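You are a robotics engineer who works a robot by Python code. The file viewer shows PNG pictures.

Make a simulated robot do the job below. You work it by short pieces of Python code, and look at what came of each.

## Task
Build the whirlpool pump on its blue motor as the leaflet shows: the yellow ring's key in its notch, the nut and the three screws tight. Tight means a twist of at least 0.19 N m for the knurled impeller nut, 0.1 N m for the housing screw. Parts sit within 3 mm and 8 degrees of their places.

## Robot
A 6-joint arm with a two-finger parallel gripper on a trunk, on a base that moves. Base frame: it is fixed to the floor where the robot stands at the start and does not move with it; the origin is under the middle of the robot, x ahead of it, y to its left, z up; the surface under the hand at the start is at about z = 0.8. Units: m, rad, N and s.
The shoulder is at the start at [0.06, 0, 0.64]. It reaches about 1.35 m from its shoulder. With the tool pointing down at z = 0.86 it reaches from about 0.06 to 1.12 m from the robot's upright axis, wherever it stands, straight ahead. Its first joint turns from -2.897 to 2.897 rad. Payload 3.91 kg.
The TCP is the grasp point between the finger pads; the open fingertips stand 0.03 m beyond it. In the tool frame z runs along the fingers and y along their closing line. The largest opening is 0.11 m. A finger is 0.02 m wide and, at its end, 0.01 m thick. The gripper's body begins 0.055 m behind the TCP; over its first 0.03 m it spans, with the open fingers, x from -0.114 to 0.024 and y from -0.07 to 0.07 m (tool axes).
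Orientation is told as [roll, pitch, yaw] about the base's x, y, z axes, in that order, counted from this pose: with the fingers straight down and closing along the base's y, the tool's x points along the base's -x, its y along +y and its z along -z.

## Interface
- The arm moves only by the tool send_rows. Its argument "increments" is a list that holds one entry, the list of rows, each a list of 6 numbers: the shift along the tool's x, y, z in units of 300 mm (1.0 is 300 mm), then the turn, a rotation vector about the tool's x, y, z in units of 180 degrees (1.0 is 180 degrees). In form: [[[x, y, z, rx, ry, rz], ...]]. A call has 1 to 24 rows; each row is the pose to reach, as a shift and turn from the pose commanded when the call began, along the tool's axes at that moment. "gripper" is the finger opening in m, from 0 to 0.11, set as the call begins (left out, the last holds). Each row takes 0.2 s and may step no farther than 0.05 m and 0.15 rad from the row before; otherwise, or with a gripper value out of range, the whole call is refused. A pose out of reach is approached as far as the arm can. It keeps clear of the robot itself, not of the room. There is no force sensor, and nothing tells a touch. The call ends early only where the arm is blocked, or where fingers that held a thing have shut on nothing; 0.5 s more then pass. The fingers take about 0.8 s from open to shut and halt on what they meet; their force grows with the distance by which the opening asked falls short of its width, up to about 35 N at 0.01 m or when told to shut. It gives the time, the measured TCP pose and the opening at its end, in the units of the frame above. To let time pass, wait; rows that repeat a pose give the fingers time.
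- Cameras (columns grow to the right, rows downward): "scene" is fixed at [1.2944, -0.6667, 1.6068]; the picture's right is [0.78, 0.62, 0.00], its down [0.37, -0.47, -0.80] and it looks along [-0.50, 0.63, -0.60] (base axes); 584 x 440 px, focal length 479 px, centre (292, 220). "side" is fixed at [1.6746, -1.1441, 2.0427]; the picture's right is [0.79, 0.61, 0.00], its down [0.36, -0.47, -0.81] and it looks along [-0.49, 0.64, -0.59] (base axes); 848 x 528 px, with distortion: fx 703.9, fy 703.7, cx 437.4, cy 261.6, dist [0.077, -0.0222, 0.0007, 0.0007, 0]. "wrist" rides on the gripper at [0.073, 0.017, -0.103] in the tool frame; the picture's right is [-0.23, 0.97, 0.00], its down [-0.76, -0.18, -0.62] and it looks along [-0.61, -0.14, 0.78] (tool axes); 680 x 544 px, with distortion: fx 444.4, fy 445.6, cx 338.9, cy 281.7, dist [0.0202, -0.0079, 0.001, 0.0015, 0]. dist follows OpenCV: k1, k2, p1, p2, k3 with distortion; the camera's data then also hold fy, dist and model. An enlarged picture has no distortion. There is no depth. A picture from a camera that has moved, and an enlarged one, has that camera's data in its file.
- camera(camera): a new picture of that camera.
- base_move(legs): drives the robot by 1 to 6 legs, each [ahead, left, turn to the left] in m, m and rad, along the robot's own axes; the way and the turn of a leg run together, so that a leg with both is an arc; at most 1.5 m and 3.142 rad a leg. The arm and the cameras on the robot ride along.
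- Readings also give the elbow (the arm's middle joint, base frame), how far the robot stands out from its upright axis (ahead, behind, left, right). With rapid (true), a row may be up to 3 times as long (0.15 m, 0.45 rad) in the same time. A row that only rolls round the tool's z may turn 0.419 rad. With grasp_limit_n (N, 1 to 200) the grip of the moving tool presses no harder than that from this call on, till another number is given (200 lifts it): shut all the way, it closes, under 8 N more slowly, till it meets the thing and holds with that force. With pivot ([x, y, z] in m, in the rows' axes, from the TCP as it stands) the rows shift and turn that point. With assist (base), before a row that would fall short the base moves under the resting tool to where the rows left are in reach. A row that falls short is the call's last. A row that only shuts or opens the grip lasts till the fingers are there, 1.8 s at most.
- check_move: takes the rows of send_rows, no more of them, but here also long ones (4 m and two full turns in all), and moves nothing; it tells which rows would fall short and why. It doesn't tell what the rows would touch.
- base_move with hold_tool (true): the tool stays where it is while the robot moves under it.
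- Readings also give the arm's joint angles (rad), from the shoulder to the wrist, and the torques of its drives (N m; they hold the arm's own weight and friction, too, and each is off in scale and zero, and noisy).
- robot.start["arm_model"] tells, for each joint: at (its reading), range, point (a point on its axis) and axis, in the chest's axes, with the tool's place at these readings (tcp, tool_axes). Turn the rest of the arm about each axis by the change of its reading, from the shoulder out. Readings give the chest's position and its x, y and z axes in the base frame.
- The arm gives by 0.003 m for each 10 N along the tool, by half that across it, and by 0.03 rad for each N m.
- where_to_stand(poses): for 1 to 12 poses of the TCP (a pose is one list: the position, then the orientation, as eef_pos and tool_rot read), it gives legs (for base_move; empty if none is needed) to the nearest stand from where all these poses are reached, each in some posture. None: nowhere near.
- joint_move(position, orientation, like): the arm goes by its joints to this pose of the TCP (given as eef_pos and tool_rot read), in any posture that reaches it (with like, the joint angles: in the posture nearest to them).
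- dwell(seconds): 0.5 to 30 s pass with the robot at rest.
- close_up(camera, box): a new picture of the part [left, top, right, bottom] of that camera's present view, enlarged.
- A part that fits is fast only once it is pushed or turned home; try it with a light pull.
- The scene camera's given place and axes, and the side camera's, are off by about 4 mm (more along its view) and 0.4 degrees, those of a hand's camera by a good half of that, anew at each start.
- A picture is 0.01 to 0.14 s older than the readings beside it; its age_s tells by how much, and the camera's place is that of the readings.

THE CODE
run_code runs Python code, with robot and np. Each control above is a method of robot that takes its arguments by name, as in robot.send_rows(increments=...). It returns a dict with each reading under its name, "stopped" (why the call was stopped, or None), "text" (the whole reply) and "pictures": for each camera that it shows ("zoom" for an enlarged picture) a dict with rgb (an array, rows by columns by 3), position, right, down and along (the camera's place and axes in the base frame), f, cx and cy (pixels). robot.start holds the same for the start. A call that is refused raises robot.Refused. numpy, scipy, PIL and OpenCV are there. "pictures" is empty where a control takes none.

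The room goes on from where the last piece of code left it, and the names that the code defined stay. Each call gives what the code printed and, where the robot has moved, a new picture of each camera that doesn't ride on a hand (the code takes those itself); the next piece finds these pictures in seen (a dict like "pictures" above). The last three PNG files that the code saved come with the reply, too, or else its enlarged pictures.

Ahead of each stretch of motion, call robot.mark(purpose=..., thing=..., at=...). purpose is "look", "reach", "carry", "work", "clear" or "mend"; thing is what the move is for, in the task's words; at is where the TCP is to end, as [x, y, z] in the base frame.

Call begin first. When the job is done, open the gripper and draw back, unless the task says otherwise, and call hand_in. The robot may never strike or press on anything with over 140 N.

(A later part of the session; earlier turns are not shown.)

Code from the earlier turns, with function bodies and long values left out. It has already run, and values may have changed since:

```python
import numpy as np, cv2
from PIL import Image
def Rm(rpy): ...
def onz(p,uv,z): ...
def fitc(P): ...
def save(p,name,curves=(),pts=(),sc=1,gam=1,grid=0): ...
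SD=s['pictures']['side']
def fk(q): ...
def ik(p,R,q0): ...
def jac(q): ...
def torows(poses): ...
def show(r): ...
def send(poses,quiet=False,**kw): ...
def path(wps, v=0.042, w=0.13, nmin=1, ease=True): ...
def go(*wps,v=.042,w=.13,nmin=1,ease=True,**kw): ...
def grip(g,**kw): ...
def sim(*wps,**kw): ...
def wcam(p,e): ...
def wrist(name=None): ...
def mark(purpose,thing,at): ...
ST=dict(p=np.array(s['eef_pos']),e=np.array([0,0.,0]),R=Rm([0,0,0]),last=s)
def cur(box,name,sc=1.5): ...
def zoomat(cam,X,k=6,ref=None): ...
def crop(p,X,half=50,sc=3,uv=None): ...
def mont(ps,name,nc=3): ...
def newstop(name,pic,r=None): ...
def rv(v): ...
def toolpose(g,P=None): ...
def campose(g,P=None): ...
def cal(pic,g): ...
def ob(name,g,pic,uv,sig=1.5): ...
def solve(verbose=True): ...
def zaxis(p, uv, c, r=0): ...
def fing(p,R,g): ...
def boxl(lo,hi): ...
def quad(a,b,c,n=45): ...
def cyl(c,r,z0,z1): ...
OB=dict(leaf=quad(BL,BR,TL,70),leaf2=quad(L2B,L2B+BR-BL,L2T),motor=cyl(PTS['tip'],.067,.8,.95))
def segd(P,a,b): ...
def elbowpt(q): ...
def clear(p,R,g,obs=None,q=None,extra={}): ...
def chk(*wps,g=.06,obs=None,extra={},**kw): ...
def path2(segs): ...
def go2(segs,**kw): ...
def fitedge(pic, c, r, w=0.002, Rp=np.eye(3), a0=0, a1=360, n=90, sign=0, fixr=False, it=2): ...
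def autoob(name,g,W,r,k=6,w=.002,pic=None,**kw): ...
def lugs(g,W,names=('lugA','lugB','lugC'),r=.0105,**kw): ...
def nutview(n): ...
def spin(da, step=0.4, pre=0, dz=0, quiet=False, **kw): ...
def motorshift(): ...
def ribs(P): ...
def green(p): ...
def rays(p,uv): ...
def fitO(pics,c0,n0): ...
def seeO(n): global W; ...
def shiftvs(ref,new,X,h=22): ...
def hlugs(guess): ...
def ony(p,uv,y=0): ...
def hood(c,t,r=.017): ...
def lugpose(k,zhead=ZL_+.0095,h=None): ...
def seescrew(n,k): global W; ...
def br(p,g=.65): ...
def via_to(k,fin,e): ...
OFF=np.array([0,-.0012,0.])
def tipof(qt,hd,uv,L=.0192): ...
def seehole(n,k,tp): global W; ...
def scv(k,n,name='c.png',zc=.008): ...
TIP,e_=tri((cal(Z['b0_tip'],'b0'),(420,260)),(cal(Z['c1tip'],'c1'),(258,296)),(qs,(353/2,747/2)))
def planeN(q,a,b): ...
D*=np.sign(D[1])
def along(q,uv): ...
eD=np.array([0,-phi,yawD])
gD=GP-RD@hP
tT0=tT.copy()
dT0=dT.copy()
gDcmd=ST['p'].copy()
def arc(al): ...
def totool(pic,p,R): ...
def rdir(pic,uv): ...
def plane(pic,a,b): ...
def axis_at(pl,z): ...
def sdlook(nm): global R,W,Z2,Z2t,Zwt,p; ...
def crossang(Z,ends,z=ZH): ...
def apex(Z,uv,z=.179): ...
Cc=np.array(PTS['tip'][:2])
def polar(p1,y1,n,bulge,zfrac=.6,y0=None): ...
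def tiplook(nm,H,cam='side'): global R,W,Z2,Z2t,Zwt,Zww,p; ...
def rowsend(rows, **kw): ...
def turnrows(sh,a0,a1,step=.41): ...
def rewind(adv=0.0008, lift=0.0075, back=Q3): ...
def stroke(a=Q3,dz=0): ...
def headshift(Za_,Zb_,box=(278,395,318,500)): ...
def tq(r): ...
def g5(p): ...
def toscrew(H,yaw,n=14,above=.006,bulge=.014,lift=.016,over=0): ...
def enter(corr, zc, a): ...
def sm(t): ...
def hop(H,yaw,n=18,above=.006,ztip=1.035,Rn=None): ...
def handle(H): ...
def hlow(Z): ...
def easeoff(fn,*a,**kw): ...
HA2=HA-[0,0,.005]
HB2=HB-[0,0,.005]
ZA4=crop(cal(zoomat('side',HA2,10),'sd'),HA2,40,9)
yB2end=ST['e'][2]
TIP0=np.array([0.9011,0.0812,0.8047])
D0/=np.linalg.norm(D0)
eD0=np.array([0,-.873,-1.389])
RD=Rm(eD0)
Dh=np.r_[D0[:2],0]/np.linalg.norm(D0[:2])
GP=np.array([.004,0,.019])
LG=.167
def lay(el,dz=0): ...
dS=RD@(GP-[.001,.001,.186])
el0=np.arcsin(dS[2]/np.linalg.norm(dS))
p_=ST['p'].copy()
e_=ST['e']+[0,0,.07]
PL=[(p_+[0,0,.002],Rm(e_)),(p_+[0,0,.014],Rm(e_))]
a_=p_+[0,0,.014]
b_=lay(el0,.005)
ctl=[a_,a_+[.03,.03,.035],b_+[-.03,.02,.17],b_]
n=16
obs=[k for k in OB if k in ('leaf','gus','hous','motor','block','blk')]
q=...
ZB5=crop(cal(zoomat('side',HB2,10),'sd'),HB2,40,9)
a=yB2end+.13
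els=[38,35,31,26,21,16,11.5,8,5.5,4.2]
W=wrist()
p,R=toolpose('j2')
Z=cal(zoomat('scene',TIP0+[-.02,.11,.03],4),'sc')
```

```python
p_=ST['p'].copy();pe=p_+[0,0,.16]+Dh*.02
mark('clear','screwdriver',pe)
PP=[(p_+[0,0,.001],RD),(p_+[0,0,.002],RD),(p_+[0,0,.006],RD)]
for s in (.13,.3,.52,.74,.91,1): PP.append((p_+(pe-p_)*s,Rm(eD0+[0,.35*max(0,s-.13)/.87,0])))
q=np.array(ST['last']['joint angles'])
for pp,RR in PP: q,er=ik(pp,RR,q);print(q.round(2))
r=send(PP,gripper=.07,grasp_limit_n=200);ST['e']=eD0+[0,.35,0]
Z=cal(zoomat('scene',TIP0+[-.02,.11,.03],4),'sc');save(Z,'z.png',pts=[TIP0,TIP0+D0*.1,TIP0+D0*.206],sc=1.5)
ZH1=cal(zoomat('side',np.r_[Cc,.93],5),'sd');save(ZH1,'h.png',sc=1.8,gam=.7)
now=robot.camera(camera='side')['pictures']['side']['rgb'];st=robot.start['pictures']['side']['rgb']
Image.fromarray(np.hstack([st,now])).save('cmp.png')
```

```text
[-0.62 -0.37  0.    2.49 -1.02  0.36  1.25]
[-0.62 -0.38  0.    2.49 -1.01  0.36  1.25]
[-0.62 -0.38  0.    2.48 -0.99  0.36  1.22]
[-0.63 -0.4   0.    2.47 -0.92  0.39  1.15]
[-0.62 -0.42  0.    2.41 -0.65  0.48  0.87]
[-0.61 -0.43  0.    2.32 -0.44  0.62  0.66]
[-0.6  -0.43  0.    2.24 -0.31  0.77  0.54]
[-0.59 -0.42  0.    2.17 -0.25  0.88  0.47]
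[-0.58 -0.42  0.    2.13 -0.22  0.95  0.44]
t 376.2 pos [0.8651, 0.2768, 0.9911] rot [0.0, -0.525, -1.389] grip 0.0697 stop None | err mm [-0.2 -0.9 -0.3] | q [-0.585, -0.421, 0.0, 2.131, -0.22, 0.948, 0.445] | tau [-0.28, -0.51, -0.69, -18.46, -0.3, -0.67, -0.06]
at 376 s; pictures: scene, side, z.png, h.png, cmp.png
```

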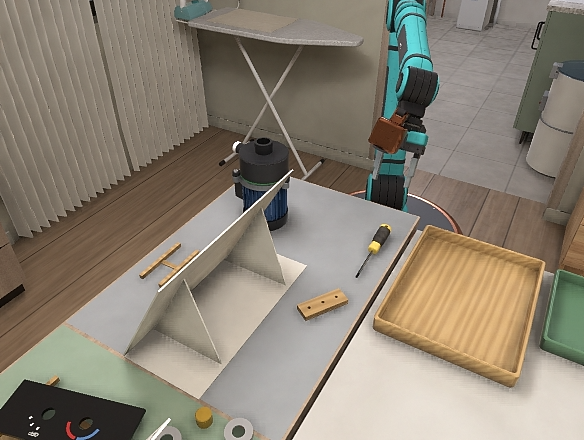

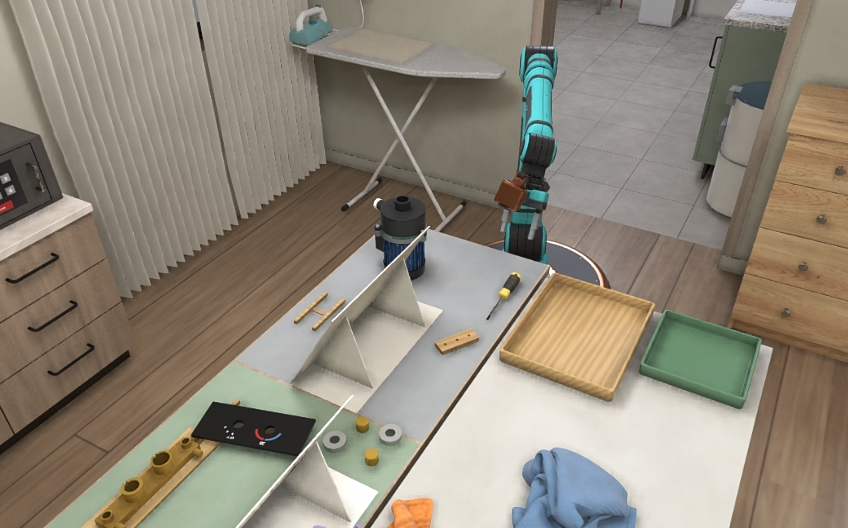

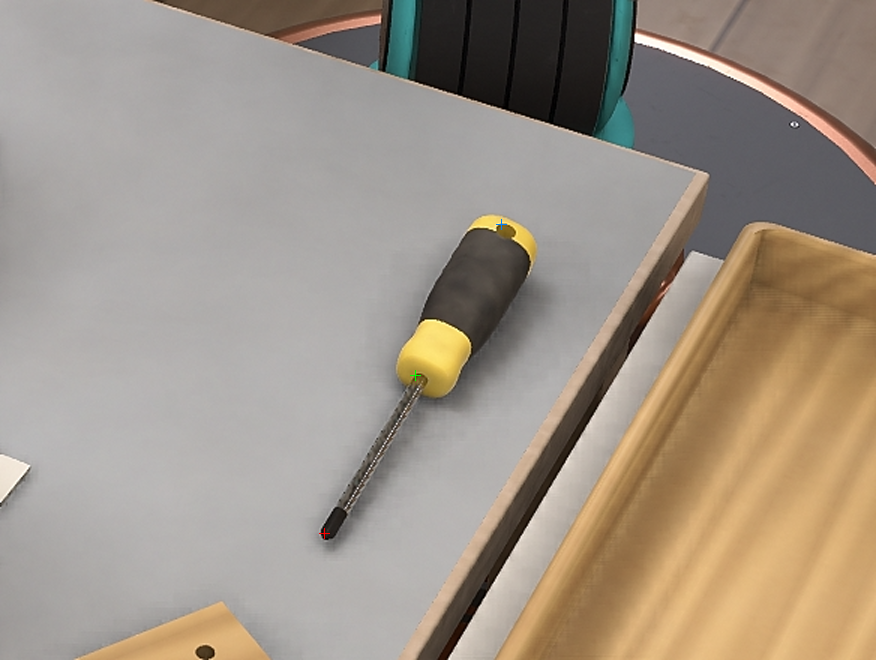

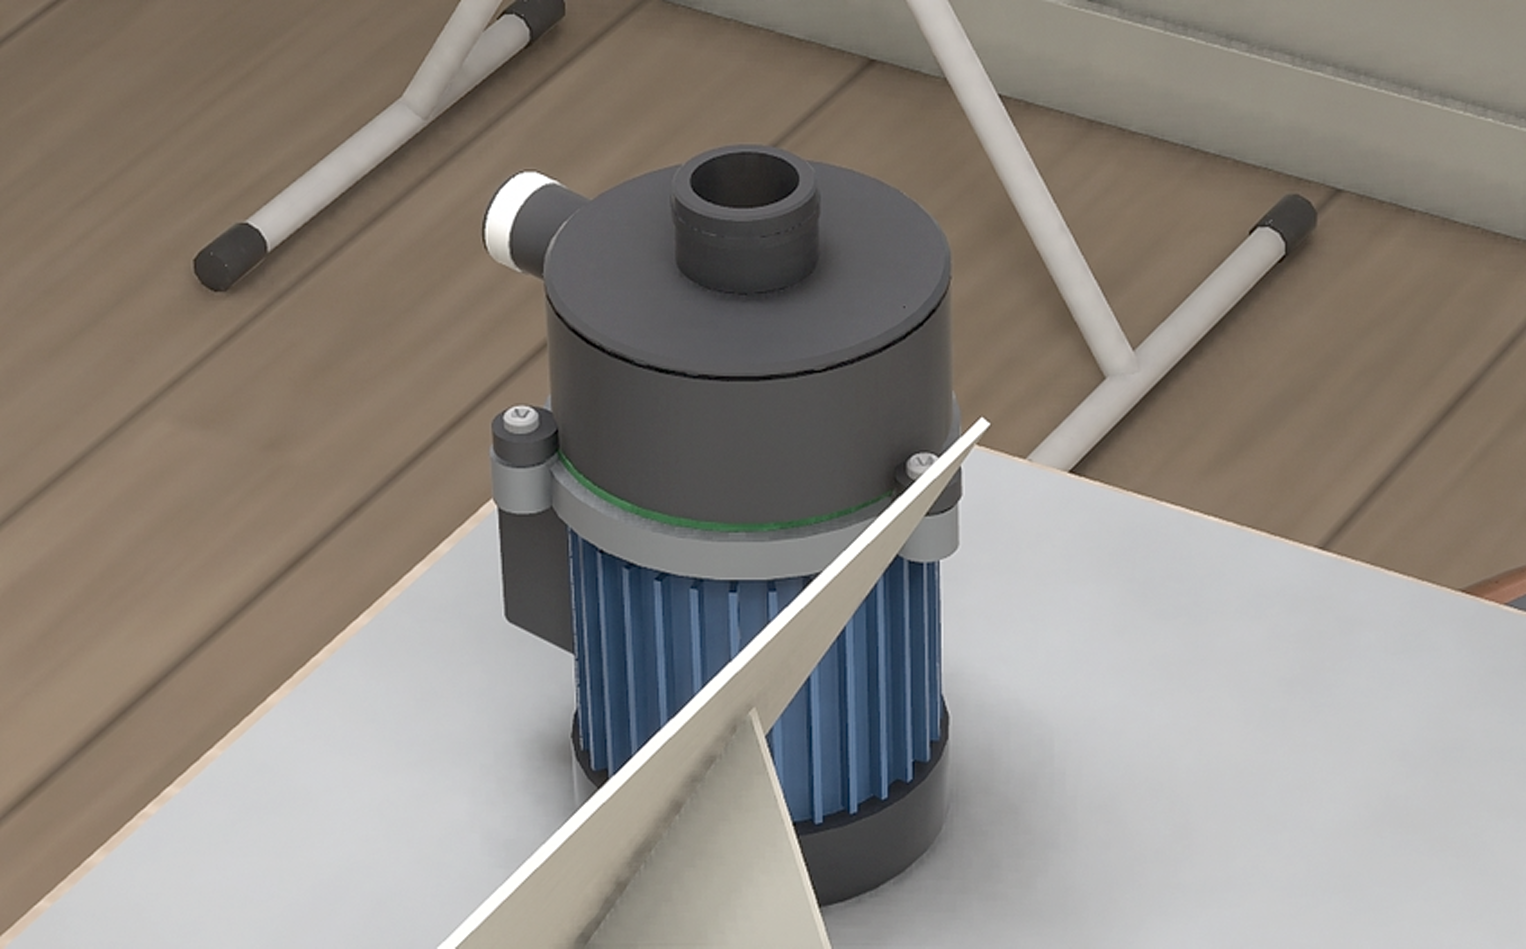

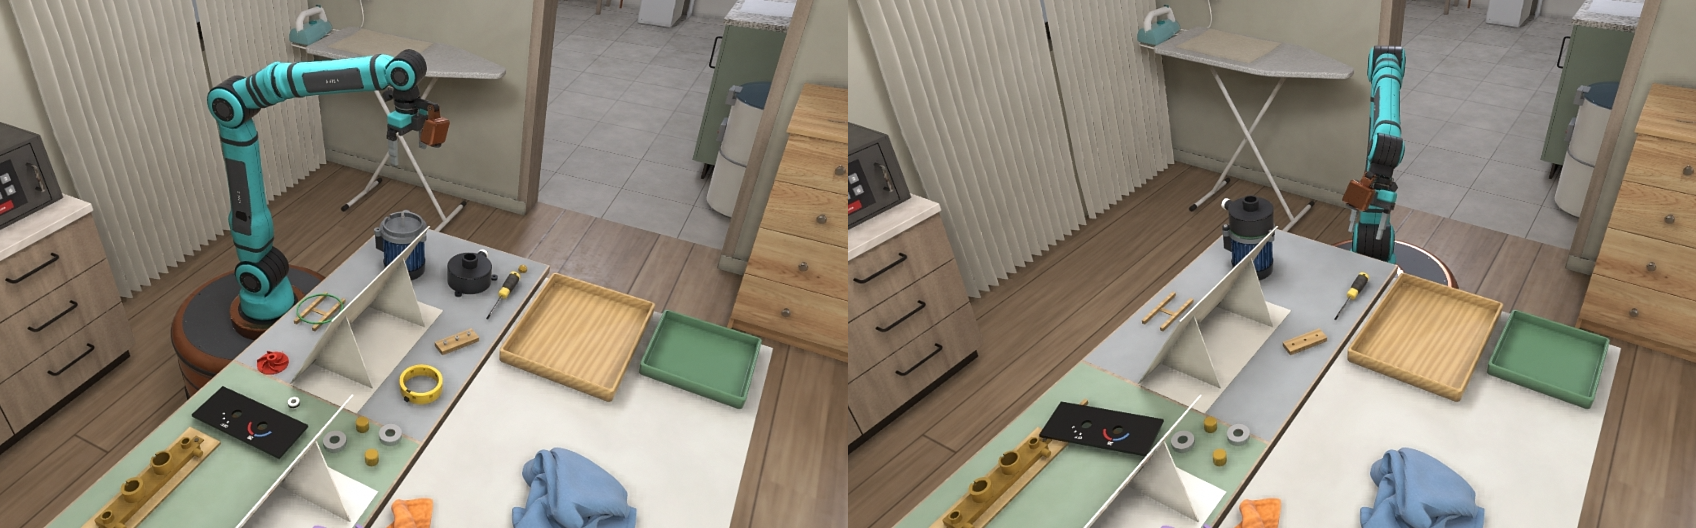

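```python
ZA6=crop(cal(zoomat('side',HA2,10),'sd'),HA2,40,9);ZB6=crop(cal(zoomat('side',HB2,10),'sd'),HB2,40,9)
Image.fromarray(np.hstack([z['rgb'][240:620,150:580] for z in (ZA4,ZA6,ZB5,ZB6)])).save('a.png')
S_=cal(SD,'sd')
c0=np.array([np.ravel(onz(S_,u,.82)) for u in [(224,387),(308,424),(280,458),(192,415)]]);c1=np.array([np.ravel(onz(S_,u,.82)) for u in [(213,402),(315,419),(297,455),(191,434)]])
print('plate shift',(c1.mean(0)-c0.mean(0)).round(3),'turn',np.degrees(np.arctan2(*(c1[1]-c1[0])[[1,0]])-np.arctan2(*(c0[1]-c0[0])[[1,0]])).round(1),'corners',np.linalg.norm(c1-c0,axis=1).round(3))
save(zoomat('side',c1.mean(0),4),'z.png',sc=1.5)
```

```text
plate shift [ 0.022 -0.008  0.   ] turn 15.6 corners [0.049 0.02  0.035 0.056]
at 376 s; pictures: a.png, z.png
```

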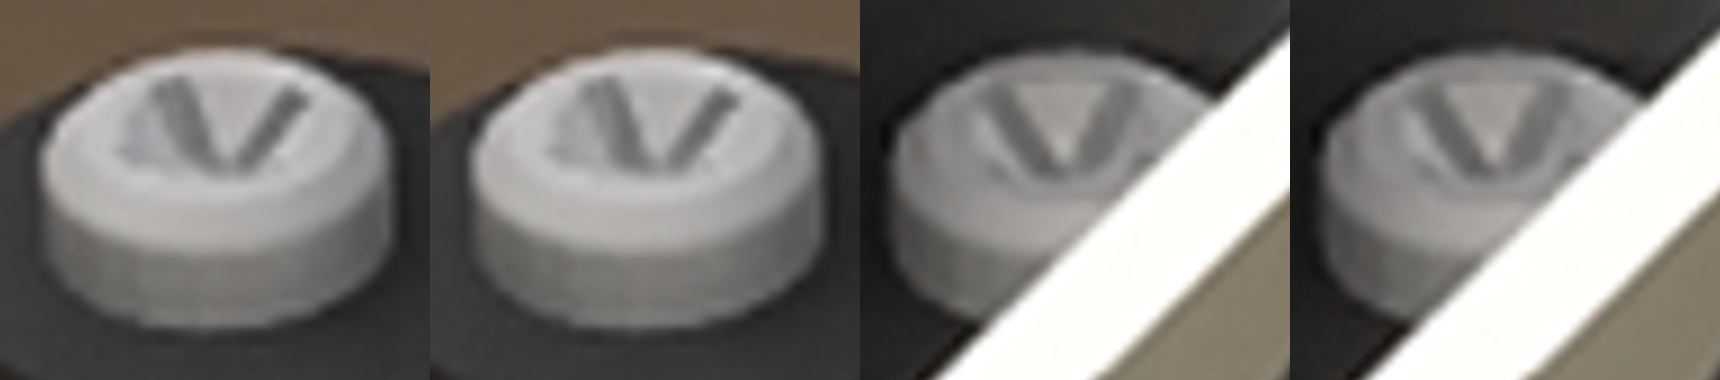

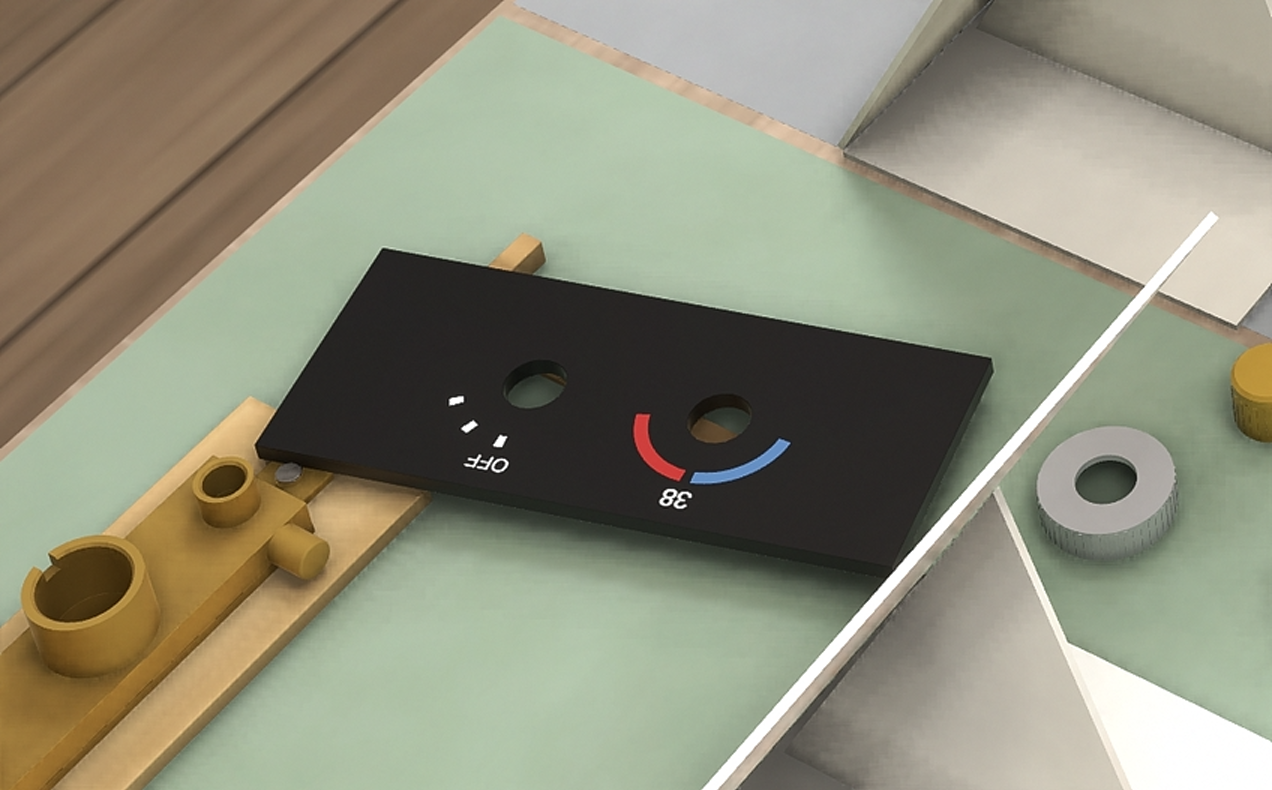

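Request:
hand_in()

```text
Handed in.
```

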